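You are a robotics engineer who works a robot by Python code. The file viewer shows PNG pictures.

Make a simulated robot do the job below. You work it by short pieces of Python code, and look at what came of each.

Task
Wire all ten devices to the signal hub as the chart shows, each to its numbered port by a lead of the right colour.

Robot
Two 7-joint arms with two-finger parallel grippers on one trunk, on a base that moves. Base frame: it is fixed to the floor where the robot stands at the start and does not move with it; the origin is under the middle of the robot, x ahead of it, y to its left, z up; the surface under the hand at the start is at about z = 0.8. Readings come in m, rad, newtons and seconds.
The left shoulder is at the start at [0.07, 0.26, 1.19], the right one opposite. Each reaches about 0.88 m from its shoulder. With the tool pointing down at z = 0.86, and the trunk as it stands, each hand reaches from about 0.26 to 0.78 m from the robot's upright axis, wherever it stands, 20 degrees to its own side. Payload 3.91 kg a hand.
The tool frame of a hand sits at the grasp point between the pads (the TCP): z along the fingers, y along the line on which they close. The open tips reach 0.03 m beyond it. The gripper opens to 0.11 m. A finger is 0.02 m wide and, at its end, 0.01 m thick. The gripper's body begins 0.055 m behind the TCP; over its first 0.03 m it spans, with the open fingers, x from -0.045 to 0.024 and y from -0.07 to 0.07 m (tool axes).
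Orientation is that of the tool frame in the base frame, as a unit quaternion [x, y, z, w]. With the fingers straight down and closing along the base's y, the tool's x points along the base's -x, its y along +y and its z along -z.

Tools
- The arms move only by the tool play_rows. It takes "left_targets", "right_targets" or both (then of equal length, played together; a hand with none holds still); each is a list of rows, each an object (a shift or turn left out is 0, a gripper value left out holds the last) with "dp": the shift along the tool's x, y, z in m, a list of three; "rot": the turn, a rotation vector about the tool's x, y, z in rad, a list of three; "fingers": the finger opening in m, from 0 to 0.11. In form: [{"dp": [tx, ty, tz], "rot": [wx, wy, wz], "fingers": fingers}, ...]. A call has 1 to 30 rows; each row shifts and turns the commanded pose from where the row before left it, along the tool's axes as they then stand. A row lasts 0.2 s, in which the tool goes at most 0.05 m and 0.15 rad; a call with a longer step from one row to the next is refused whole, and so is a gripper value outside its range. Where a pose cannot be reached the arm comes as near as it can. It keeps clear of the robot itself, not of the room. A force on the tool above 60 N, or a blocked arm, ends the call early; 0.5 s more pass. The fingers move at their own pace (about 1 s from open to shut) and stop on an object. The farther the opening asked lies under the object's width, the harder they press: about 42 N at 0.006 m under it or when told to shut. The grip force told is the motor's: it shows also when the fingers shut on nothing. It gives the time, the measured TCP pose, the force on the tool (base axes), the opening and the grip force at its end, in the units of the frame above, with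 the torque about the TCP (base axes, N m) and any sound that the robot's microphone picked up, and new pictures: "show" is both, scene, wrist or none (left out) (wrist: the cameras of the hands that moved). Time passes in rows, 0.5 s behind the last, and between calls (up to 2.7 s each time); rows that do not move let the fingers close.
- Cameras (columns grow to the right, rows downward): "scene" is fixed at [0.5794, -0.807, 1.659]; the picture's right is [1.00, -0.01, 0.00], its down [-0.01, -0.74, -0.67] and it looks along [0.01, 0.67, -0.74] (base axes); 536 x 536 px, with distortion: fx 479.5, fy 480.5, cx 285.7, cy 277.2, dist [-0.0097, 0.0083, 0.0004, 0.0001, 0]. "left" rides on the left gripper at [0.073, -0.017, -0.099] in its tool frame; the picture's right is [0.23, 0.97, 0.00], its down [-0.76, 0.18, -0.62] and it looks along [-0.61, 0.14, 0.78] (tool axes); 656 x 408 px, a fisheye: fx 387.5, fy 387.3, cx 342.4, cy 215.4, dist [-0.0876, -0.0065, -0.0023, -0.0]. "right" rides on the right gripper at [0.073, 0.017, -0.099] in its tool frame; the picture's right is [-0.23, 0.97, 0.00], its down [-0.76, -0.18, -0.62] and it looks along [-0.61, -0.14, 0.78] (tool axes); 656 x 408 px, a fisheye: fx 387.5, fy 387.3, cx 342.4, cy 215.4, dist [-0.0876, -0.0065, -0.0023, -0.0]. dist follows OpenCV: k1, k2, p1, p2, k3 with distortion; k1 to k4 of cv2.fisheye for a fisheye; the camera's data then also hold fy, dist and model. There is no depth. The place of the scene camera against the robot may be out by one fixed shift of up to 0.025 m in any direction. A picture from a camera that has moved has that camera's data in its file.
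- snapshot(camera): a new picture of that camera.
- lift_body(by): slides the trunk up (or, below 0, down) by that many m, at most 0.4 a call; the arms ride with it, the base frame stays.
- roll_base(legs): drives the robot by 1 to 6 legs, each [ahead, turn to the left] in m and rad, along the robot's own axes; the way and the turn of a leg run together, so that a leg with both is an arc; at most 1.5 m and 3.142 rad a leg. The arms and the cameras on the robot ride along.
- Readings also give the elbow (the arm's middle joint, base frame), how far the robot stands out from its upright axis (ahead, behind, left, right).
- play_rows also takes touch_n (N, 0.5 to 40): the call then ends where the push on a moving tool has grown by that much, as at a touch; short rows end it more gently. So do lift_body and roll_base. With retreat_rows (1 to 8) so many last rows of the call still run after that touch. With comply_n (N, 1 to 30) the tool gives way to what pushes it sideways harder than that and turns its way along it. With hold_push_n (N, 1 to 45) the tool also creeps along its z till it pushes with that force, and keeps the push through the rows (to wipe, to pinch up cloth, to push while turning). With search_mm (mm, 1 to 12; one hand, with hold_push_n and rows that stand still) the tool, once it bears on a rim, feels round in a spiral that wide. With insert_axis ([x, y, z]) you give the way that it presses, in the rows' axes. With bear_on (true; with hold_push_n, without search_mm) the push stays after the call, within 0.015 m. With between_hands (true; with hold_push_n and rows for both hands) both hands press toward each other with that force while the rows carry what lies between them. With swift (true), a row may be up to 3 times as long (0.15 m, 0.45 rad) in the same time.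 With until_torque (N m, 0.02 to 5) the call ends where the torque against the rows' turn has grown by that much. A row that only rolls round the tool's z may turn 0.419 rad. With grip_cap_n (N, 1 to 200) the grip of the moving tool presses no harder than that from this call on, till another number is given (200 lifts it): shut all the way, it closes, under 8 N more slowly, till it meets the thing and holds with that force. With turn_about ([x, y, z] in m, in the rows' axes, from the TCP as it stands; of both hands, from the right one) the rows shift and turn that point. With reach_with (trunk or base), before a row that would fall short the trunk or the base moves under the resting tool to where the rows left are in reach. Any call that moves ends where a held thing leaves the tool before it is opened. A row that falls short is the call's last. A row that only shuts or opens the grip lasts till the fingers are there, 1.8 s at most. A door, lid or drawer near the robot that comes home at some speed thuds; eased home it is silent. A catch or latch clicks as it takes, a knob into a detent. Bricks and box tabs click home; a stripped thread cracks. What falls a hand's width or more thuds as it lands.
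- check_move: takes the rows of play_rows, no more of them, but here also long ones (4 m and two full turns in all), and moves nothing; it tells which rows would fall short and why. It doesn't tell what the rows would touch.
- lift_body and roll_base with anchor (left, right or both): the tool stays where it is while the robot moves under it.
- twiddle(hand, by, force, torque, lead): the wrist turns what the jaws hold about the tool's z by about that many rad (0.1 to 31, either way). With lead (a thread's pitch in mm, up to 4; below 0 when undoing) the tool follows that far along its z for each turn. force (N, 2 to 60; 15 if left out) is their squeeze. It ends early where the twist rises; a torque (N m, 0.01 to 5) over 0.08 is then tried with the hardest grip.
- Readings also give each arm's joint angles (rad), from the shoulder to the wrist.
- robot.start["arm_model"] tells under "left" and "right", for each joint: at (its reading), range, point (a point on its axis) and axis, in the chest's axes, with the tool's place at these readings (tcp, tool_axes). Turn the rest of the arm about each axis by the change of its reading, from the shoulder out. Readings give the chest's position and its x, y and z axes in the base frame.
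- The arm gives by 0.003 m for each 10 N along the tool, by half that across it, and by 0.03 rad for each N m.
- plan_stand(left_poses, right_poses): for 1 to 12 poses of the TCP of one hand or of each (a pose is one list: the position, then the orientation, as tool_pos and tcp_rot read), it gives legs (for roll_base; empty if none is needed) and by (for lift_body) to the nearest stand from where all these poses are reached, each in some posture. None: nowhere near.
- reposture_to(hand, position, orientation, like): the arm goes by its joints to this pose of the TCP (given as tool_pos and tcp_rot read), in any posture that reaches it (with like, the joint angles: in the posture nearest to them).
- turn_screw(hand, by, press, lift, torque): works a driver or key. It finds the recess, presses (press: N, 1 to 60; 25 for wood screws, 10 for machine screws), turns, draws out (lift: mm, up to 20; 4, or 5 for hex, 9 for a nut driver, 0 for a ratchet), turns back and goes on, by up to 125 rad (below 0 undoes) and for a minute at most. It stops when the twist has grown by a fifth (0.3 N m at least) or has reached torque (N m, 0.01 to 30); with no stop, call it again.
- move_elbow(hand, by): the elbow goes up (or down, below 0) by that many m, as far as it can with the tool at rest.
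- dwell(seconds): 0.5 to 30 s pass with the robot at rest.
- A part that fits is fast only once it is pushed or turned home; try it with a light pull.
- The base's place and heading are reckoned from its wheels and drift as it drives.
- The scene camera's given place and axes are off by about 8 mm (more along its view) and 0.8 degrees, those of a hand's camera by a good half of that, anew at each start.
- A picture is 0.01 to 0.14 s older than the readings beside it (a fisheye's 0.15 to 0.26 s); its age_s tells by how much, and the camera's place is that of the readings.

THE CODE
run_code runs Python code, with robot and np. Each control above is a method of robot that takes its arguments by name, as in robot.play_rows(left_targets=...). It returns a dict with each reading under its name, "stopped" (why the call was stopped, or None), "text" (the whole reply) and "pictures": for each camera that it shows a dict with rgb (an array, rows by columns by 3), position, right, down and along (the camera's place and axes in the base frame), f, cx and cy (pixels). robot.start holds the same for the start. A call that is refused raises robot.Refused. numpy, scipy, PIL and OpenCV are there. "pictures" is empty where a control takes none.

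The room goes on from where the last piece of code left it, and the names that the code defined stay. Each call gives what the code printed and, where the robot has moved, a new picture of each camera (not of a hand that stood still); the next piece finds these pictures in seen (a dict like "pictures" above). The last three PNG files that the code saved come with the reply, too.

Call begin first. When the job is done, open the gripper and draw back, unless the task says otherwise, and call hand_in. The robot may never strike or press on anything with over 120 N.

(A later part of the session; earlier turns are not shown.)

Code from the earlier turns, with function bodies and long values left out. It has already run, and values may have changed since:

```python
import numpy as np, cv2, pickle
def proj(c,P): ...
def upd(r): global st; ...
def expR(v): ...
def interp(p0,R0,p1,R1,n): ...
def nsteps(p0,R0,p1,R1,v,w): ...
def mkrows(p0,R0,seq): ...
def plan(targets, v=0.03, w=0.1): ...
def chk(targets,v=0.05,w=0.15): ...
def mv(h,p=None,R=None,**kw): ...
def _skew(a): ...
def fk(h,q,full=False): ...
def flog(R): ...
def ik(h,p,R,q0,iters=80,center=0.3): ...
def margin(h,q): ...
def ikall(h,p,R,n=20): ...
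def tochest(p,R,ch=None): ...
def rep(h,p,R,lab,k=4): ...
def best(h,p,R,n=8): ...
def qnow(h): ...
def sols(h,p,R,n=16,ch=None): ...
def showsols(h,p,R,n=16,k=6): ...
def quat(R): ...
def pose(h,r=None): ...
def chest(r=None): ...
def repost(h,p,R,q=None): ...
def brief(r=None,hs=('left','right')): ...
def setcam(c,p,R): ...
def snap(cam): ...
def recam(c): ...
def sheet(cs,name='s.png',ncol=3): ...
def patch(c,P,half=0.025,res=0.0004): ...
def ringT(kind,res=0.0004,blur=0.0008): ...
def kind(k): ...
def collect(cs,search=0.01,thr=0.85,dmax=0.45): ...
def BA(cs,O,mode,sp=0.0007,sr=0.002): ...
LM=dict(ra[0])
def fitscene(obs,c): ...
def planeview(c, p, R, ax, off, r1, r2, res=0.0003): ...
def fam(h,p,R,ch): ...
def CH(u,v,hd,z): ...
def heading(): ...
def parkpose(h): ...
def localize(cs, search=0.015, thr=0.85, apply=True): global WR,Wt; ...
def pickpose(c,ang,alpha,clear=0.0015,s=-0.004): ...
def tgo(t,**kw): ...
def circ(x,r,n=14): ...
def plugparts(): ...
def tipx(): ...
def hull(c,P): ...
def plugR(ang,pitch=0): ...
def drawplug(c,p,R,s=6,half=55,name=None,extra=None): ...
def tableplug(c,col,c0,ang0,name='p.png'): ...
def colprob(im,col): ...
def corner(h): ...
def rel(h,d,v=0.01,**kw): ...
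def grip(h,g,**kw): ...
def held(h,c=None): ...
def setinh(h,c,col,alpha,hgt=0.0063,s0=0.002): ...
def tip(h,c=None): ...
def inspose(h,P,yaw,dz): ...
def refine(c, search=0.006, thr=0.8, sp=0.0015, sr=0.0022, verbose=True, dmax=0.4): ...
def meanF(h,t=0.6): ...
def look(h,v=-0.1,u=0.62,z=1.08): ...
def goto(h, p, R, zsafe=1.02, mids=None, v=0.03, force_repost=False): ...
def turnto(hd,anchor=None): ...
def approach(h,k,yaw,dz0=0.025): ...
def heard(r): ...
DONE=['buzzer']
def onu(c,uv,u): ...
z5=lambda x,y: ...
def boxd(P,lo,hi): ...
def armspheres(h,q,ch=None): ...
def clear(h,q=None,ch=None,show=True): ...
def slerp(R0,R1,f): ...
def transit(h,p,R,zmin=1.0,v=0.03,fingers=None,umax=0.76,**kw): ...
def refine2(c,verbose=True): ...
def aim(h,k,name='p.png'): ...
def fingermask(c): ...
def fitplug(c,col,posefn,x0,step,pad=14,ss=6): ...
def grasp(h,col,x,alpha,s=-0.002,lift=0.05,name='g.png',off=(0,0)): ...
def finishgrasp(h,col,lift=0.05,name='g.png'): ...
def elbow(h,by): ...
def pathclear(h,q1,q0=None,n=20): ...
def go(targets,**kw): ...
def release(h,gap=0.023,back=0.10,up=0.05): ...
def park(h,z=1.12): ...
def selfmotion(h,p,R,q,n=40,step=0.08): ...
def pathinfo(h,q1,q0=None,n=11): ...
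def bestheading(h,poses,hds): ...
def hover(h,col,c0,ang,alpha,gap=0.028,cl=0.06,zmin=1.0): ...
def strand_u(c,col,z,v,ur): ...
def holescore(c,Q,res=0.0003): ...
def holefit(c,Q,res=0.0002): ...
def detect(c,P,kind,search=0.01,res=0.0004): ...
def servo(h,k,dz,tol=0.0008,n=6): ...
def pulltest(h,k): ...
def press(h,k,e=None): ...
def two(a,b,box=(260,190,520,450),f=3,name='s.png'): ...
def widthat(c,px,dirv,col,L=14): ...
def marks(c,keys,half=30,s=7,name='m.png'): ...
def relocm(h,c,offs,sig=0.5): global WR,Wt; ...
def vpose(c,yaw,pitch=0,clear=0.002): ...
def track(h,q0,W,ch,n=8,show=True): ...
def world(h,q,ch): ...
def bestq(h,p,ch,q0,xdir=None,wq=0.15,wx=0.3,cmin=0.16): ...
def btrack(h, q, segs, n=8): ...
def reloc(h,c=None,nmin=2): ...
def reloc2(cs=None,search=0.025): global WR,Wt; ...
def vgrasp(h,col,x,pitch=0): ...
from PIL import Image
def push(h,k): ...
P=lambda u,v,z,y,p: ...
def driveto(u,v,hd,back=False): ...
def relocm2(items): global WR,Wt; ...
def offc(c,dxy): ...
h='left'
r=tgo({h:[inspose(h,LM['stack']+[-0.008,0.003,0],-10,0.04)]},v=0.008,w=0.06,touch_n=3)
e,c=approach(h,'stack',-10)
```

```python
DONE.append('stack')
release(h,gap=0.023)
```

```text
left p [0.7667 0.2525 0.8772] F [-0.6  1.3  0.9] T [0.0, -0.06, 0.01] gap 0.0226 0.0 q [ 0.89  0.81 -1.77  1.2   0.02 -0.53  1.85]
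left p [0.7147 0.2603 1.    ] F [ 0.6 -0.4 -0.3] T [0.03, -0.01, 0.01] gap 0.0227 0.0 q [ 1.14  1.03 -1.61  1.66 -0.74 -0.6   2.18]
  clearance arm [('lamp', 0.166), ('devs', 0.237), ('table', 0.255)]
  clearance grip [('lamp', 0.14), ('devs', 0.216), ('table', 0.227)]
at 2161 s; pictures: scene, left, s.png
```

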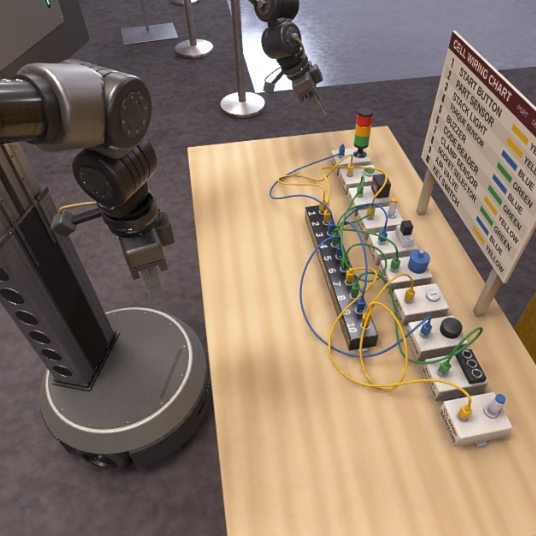

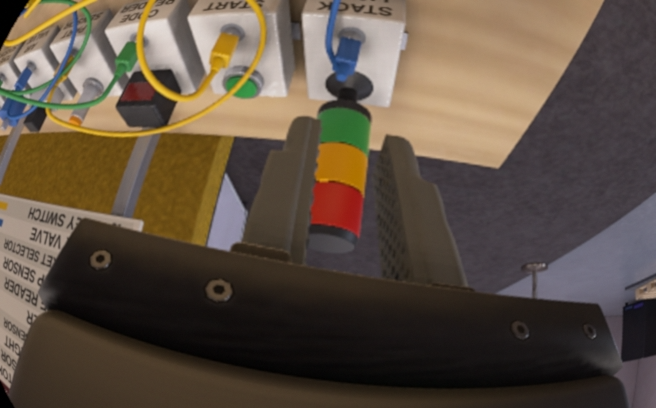

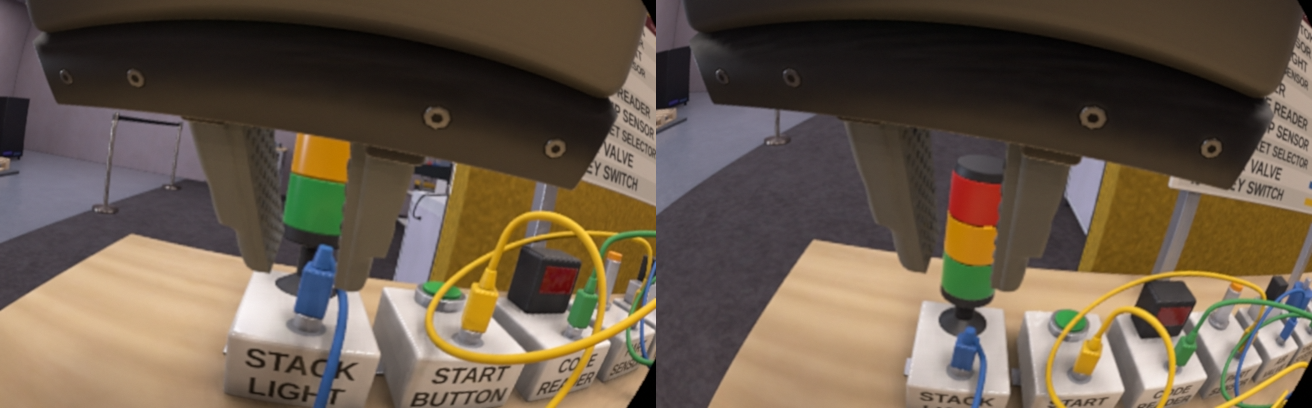

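```python
ims=[]
for k,wp in enumerate([P(0.68,0.16,1.03,-10,22),P(0.66,-0.02,1.03,-15,22)]):
    t={h:[wp]}; s=chk(t)
    if 'every row' not in s: print(k,s); continue
    r=tgo(t,v=0.02,w=0.08,touch_n=3,fingers={h:0.10}); upd(robot.dwell(seconds=0.7))
    c=snap(h); ims.append(cv2.resize(c['rgb'][::-1,::-1][130:],None,fx=2.4,fy=2.4,interpolation=cv2.INTER_CUBIC))
sheet(ims,'s.png',1)
```

```text
left at [0.6806 0.162  1.0314] err 2.5 mm 0.1 deg F [0.0, 0.7, 0.2] q [ 1.27  0.8  -1.58  1.7  -1.16 -0.57  2.58]
left at [ 0.6586 -0.023   1.0324] err 4.1 mm 0.3 deg F [-0.1, -0.6, 0.0] q [ 1.3   0.35 -1.58  1.42 -1.25 -0.58  2.68]
at 2176 s; pictures: scene, left, s.png
```

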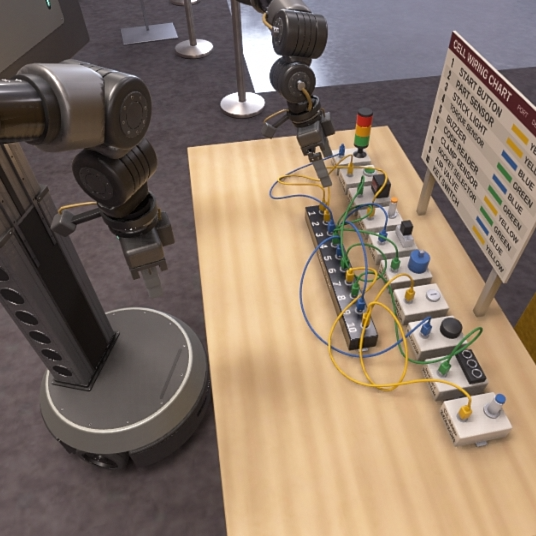

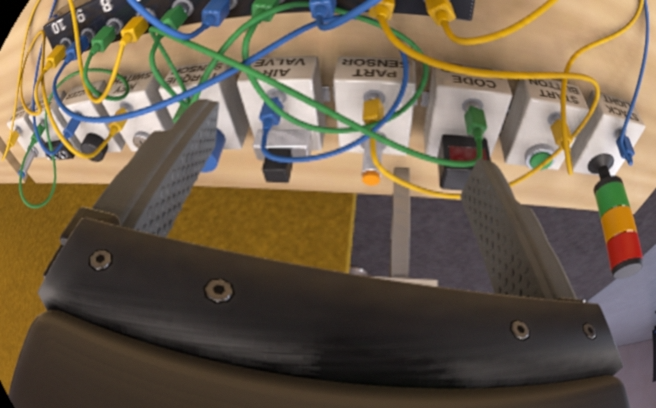

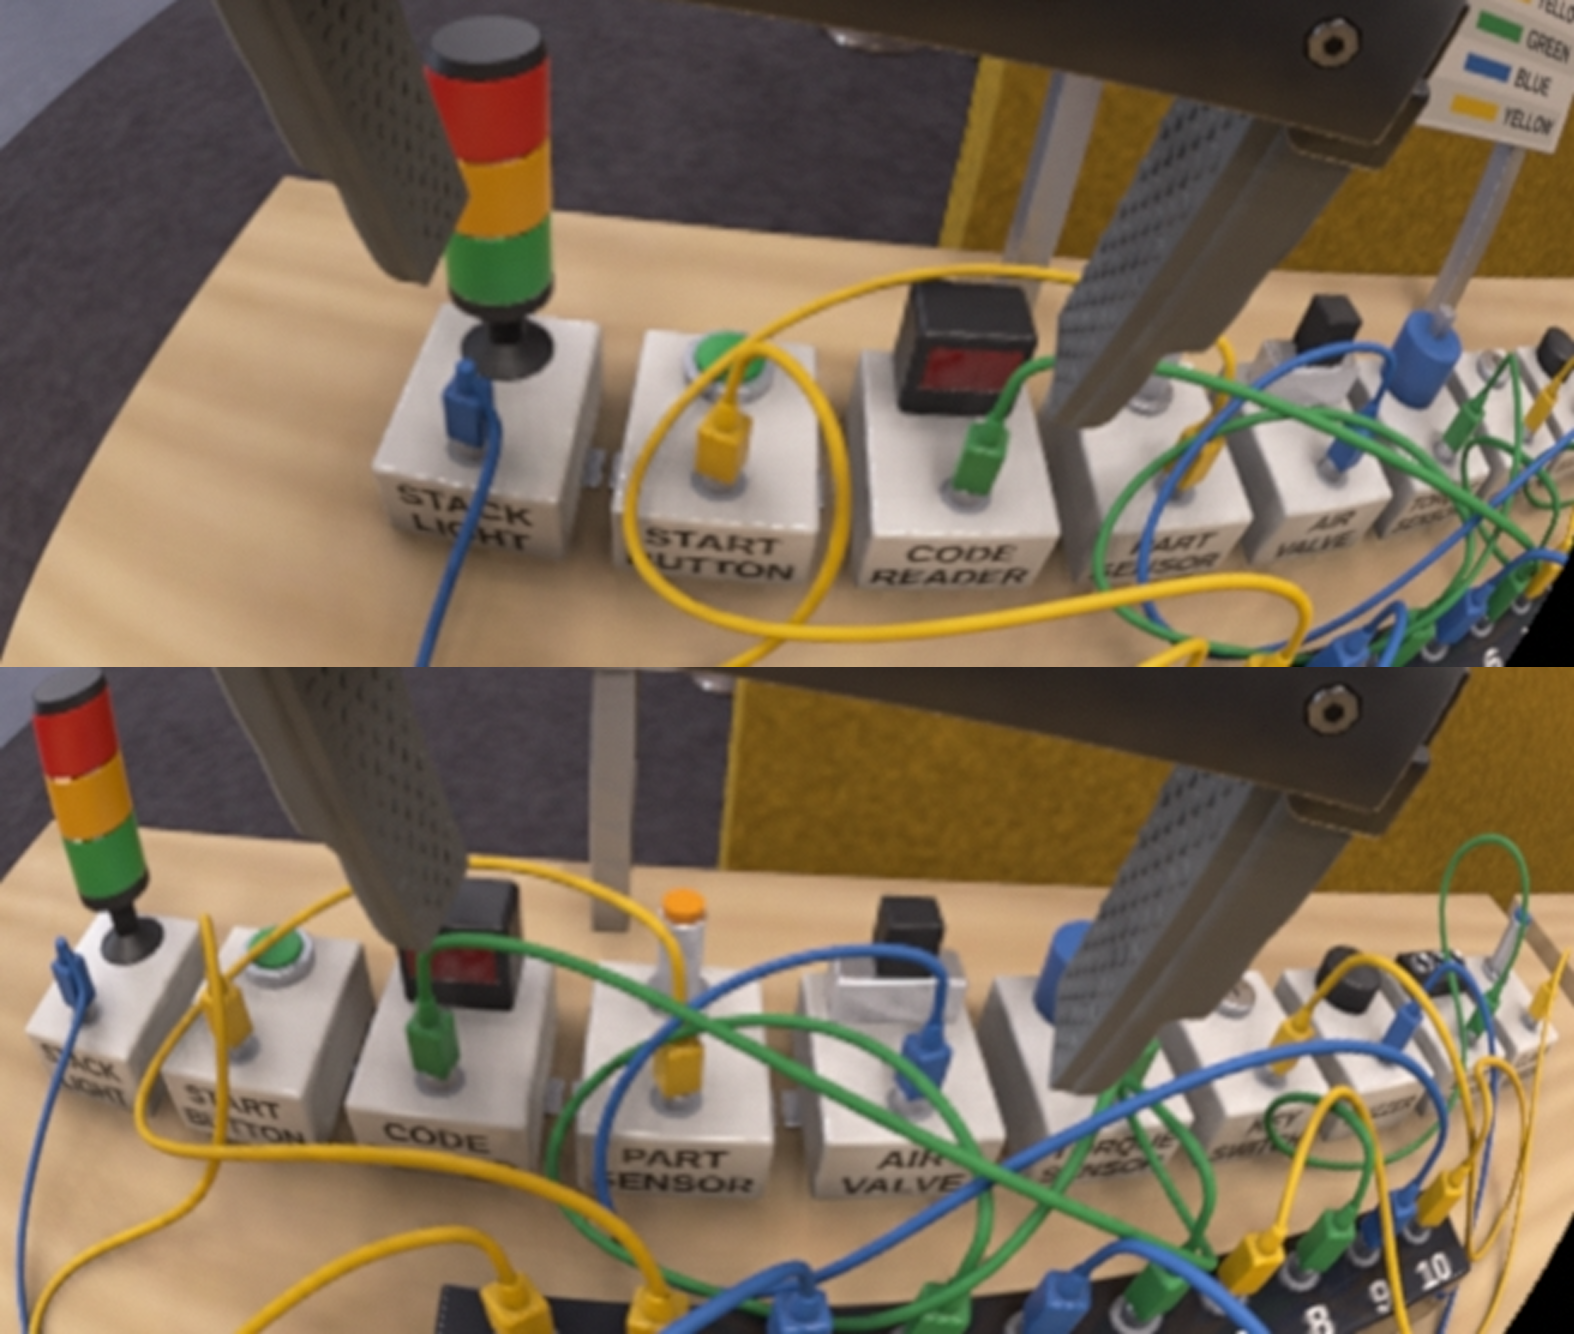

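```python
park('left'); turnto(-3); h='right'; ims=[]
for k,wp in enumerate([P(0.60,-0.12,1.03,14,15),P(0.60,-0.27,1.03,12,15),P(0.66,-0.40,1.03,5,25)]):
    t={h:[wp]}; s=chk(t)
    if 'every row' not in s: print(k,s); continue
    r=tgo(t,v=0.02,w=0.08,touch_n=3,fingers={h:0.10}); upd(robot.dwell(seconds=0.7))
    c=snap(h); ims.append(cv2.resize(c['rgb'][::-1,::-1][150:],None,fx=2.4,fy=2.4,interpolation=cv2.INTER_CUBIC))
sheet(ims[:2],'s.png',1); sheet(ims[2:] or ims[:1],'s2.png',1)
```

```text
park path clearance [0.2524 0.2331] zmin 1.03
left p [0.528  0.1782 1.121 ] F [-1.2  1.  -0.8] T [0.01, 0.0, 0.0] gap 0.1003 0.0 q [ 1.85  0.76 -2.15  2.2  -1.14 -0.06  2.33]
heading -3.2 chest [0.0261 0.0593 1.4206] None
right at [ 0.5962 -0.1199  1.0312] err 4.0 mm 0.3 deg F [0.2, 0.3, -0.8] q [ 1.53  0.35 -2.01  1.57 -0.96 -0.24  2.47]
right at [ 0.6037 -0.2698  1.0284] err 4.1 mm 0.3 deg F [0.1, 0.2, -0.1] q [ 1.57  0.65 -2.08  1.56 -0.85 -0.15  2.2 ]
right at [ 0.6616 -0.4014  1.0281] err 2.9 mm 0.4 deg F [0.5, 0.3, 0.6] q [ 1.49  0.78 -2.05  1.26 -0.64 -0.06  1.95]
at 2204 s; pictures: scene, right, left, s.png, s2.png
```

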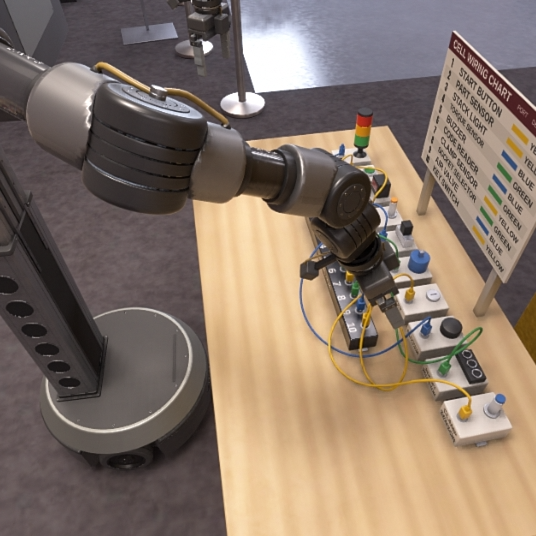

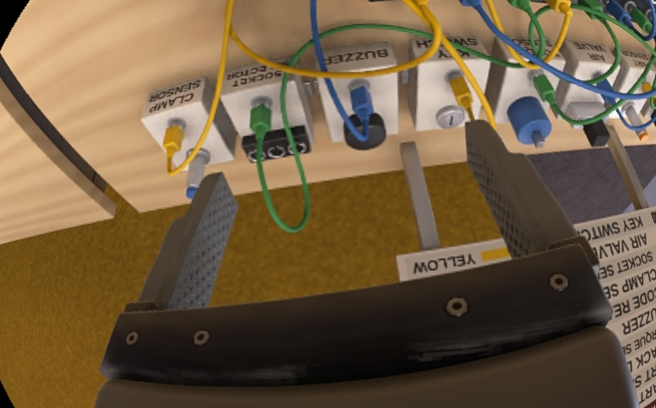

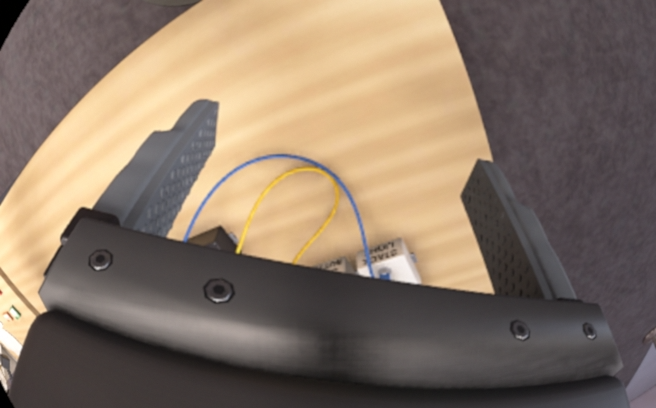

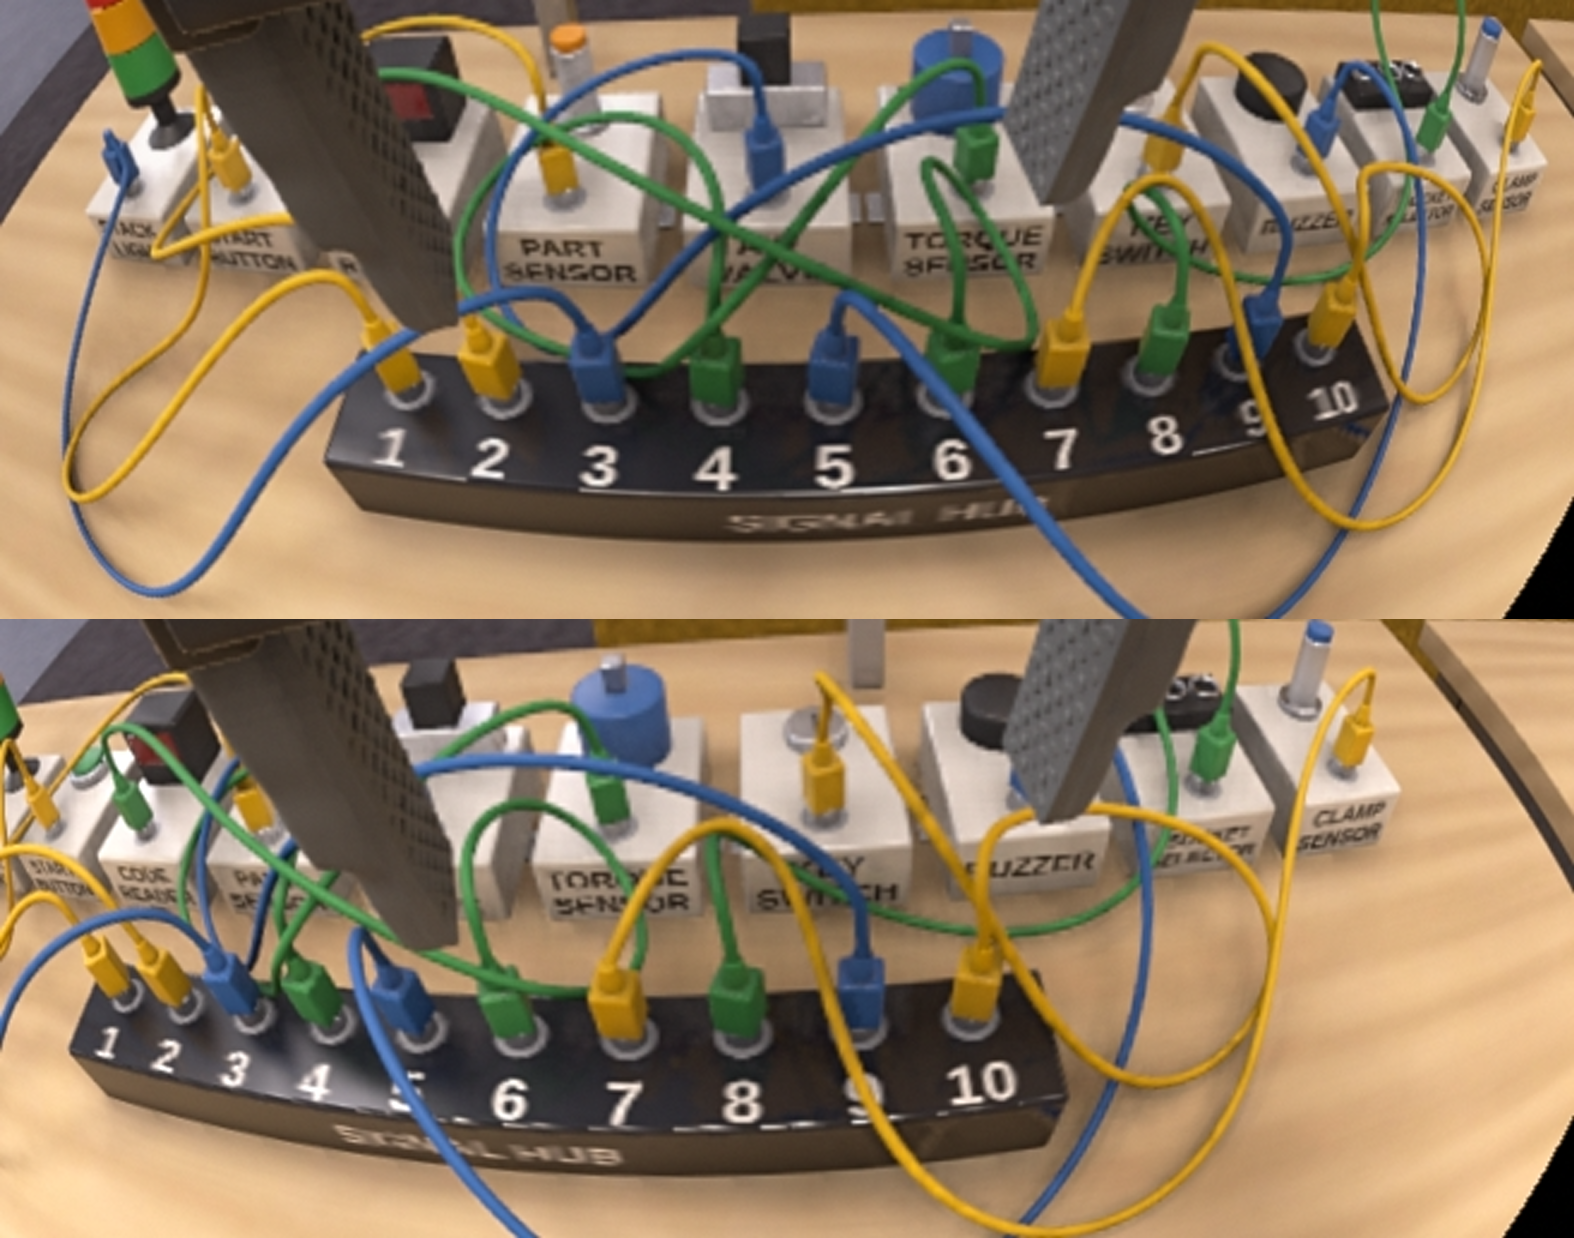

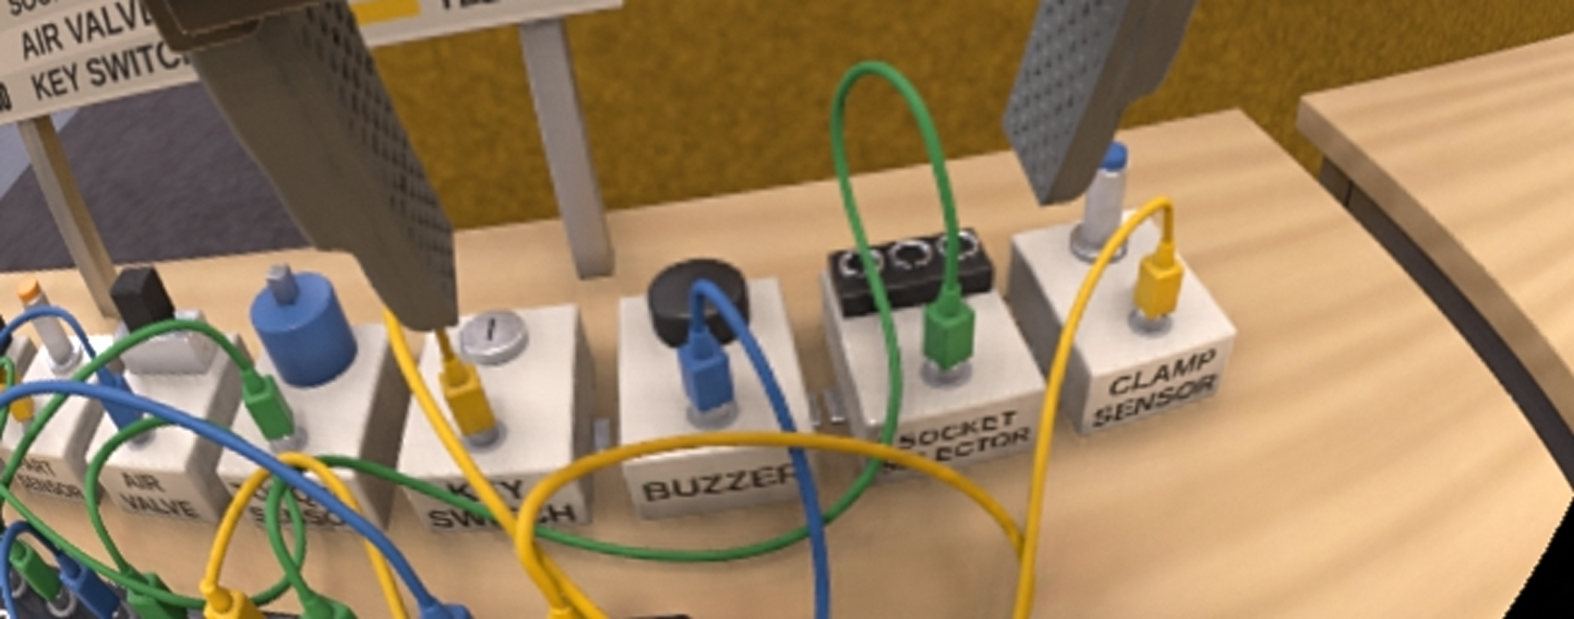

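```python
park('right')
r=upd(robot.roll_base(legs=[[-0.15,0]],touch_n=5)); print(r['stopped'],chest()[0])
r=upd(robot.dwell(seconds=4)); print(heard(r)); brief()
S=snap('scene'); Image.fromarray(cv2.resize(S['rgb'][20:470,230:536],None,fx=3,fy=3,interpolation=cv2.INTER_CUBIC)).save('sc.png')
```

```text
park path clearance [0.2526 0.2293] zmin 1.03
right p [ 0.4281 -0.2617  1.1201] F [-0.7 -0.5  0.1] T [0.0, -0.01, -0.02] gap 0.1002 0.1 q [ 1.85  0.76 -2.15  2.19 -1.14 -0.05  2.32]
None [-0.1183  0.0692  1.42  ]
[]
left p [0.3194 0.3434 1.1201] F [ 0.7 -0.7 -0.6] T [0.0, 0.0, 0.02] gap 0.1003 0.0 q [ 1.85  0.76 -2.15  2.2  -1.14 -0.06  2.33]
right p [ 0.2867 -0.2541  1.1204] F [-1.4  0.3 -0.2] T [0.01, -0.01, 0.0] gap 0.1002 0.1 q [ 1.85  0.76 -2.15  2.19 -1.14 -0.05  2.32]
at 2214 s; pictures: scene, right, left, sc.png
```

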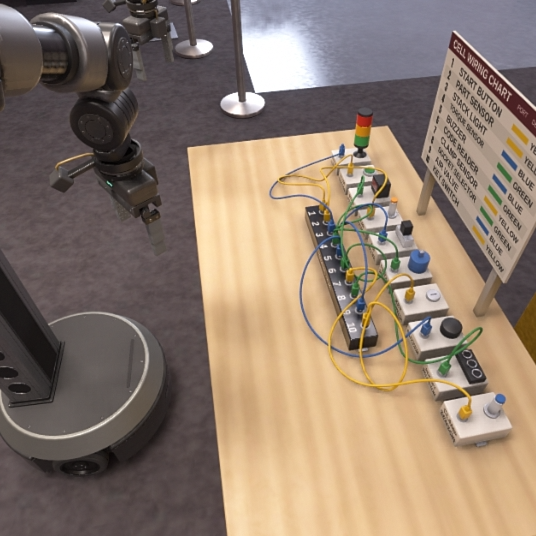

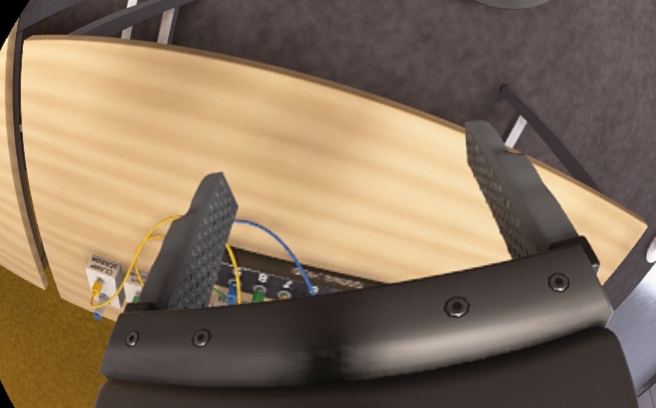

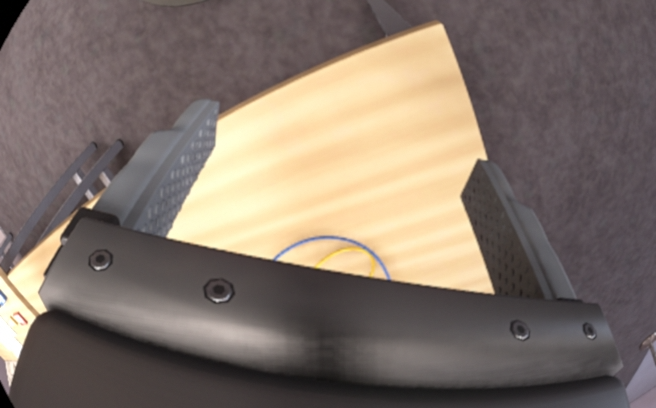

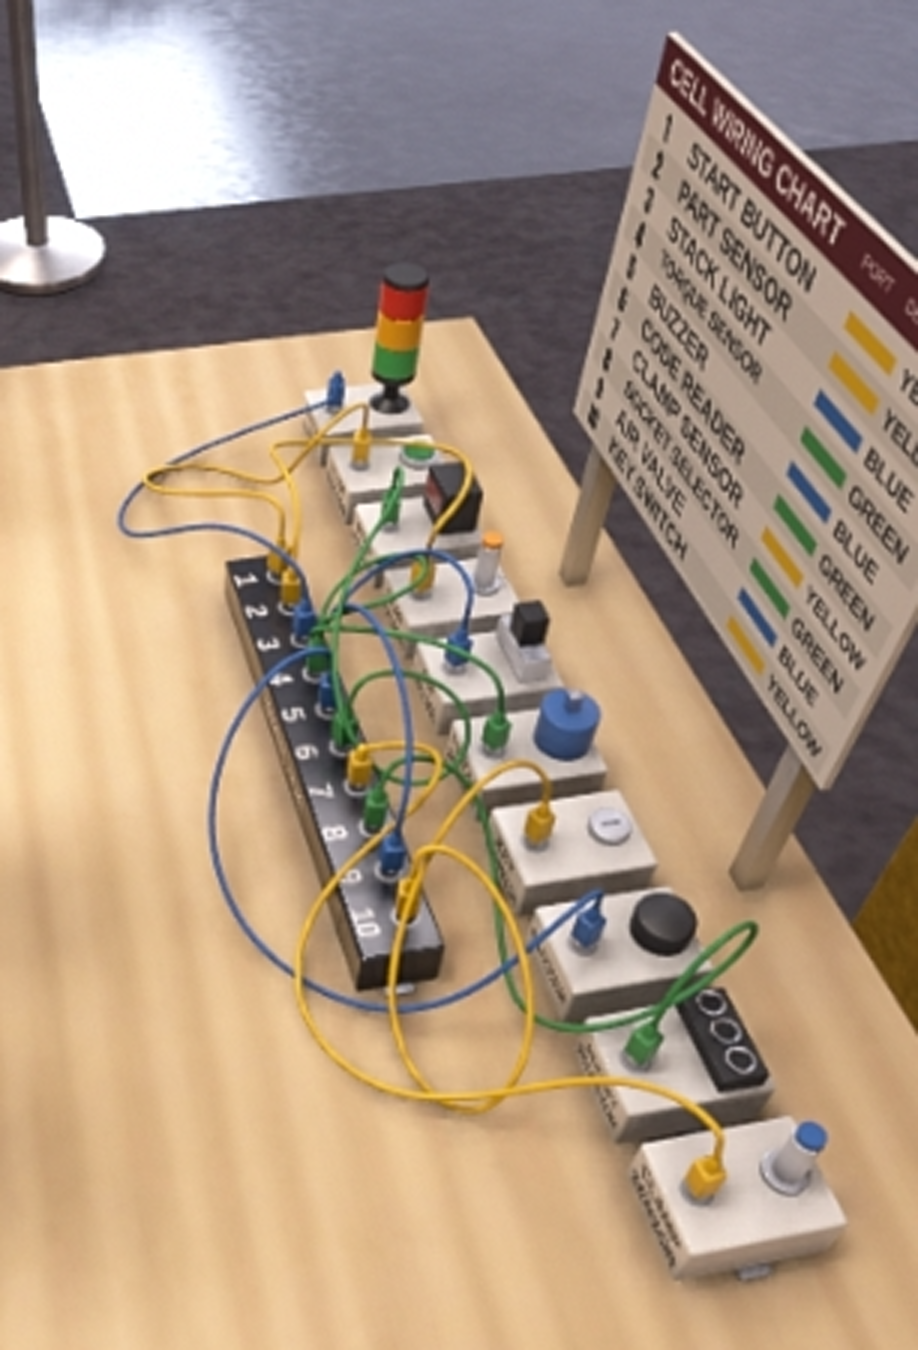

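Request:
hand_in()

```text
Handed in.
```

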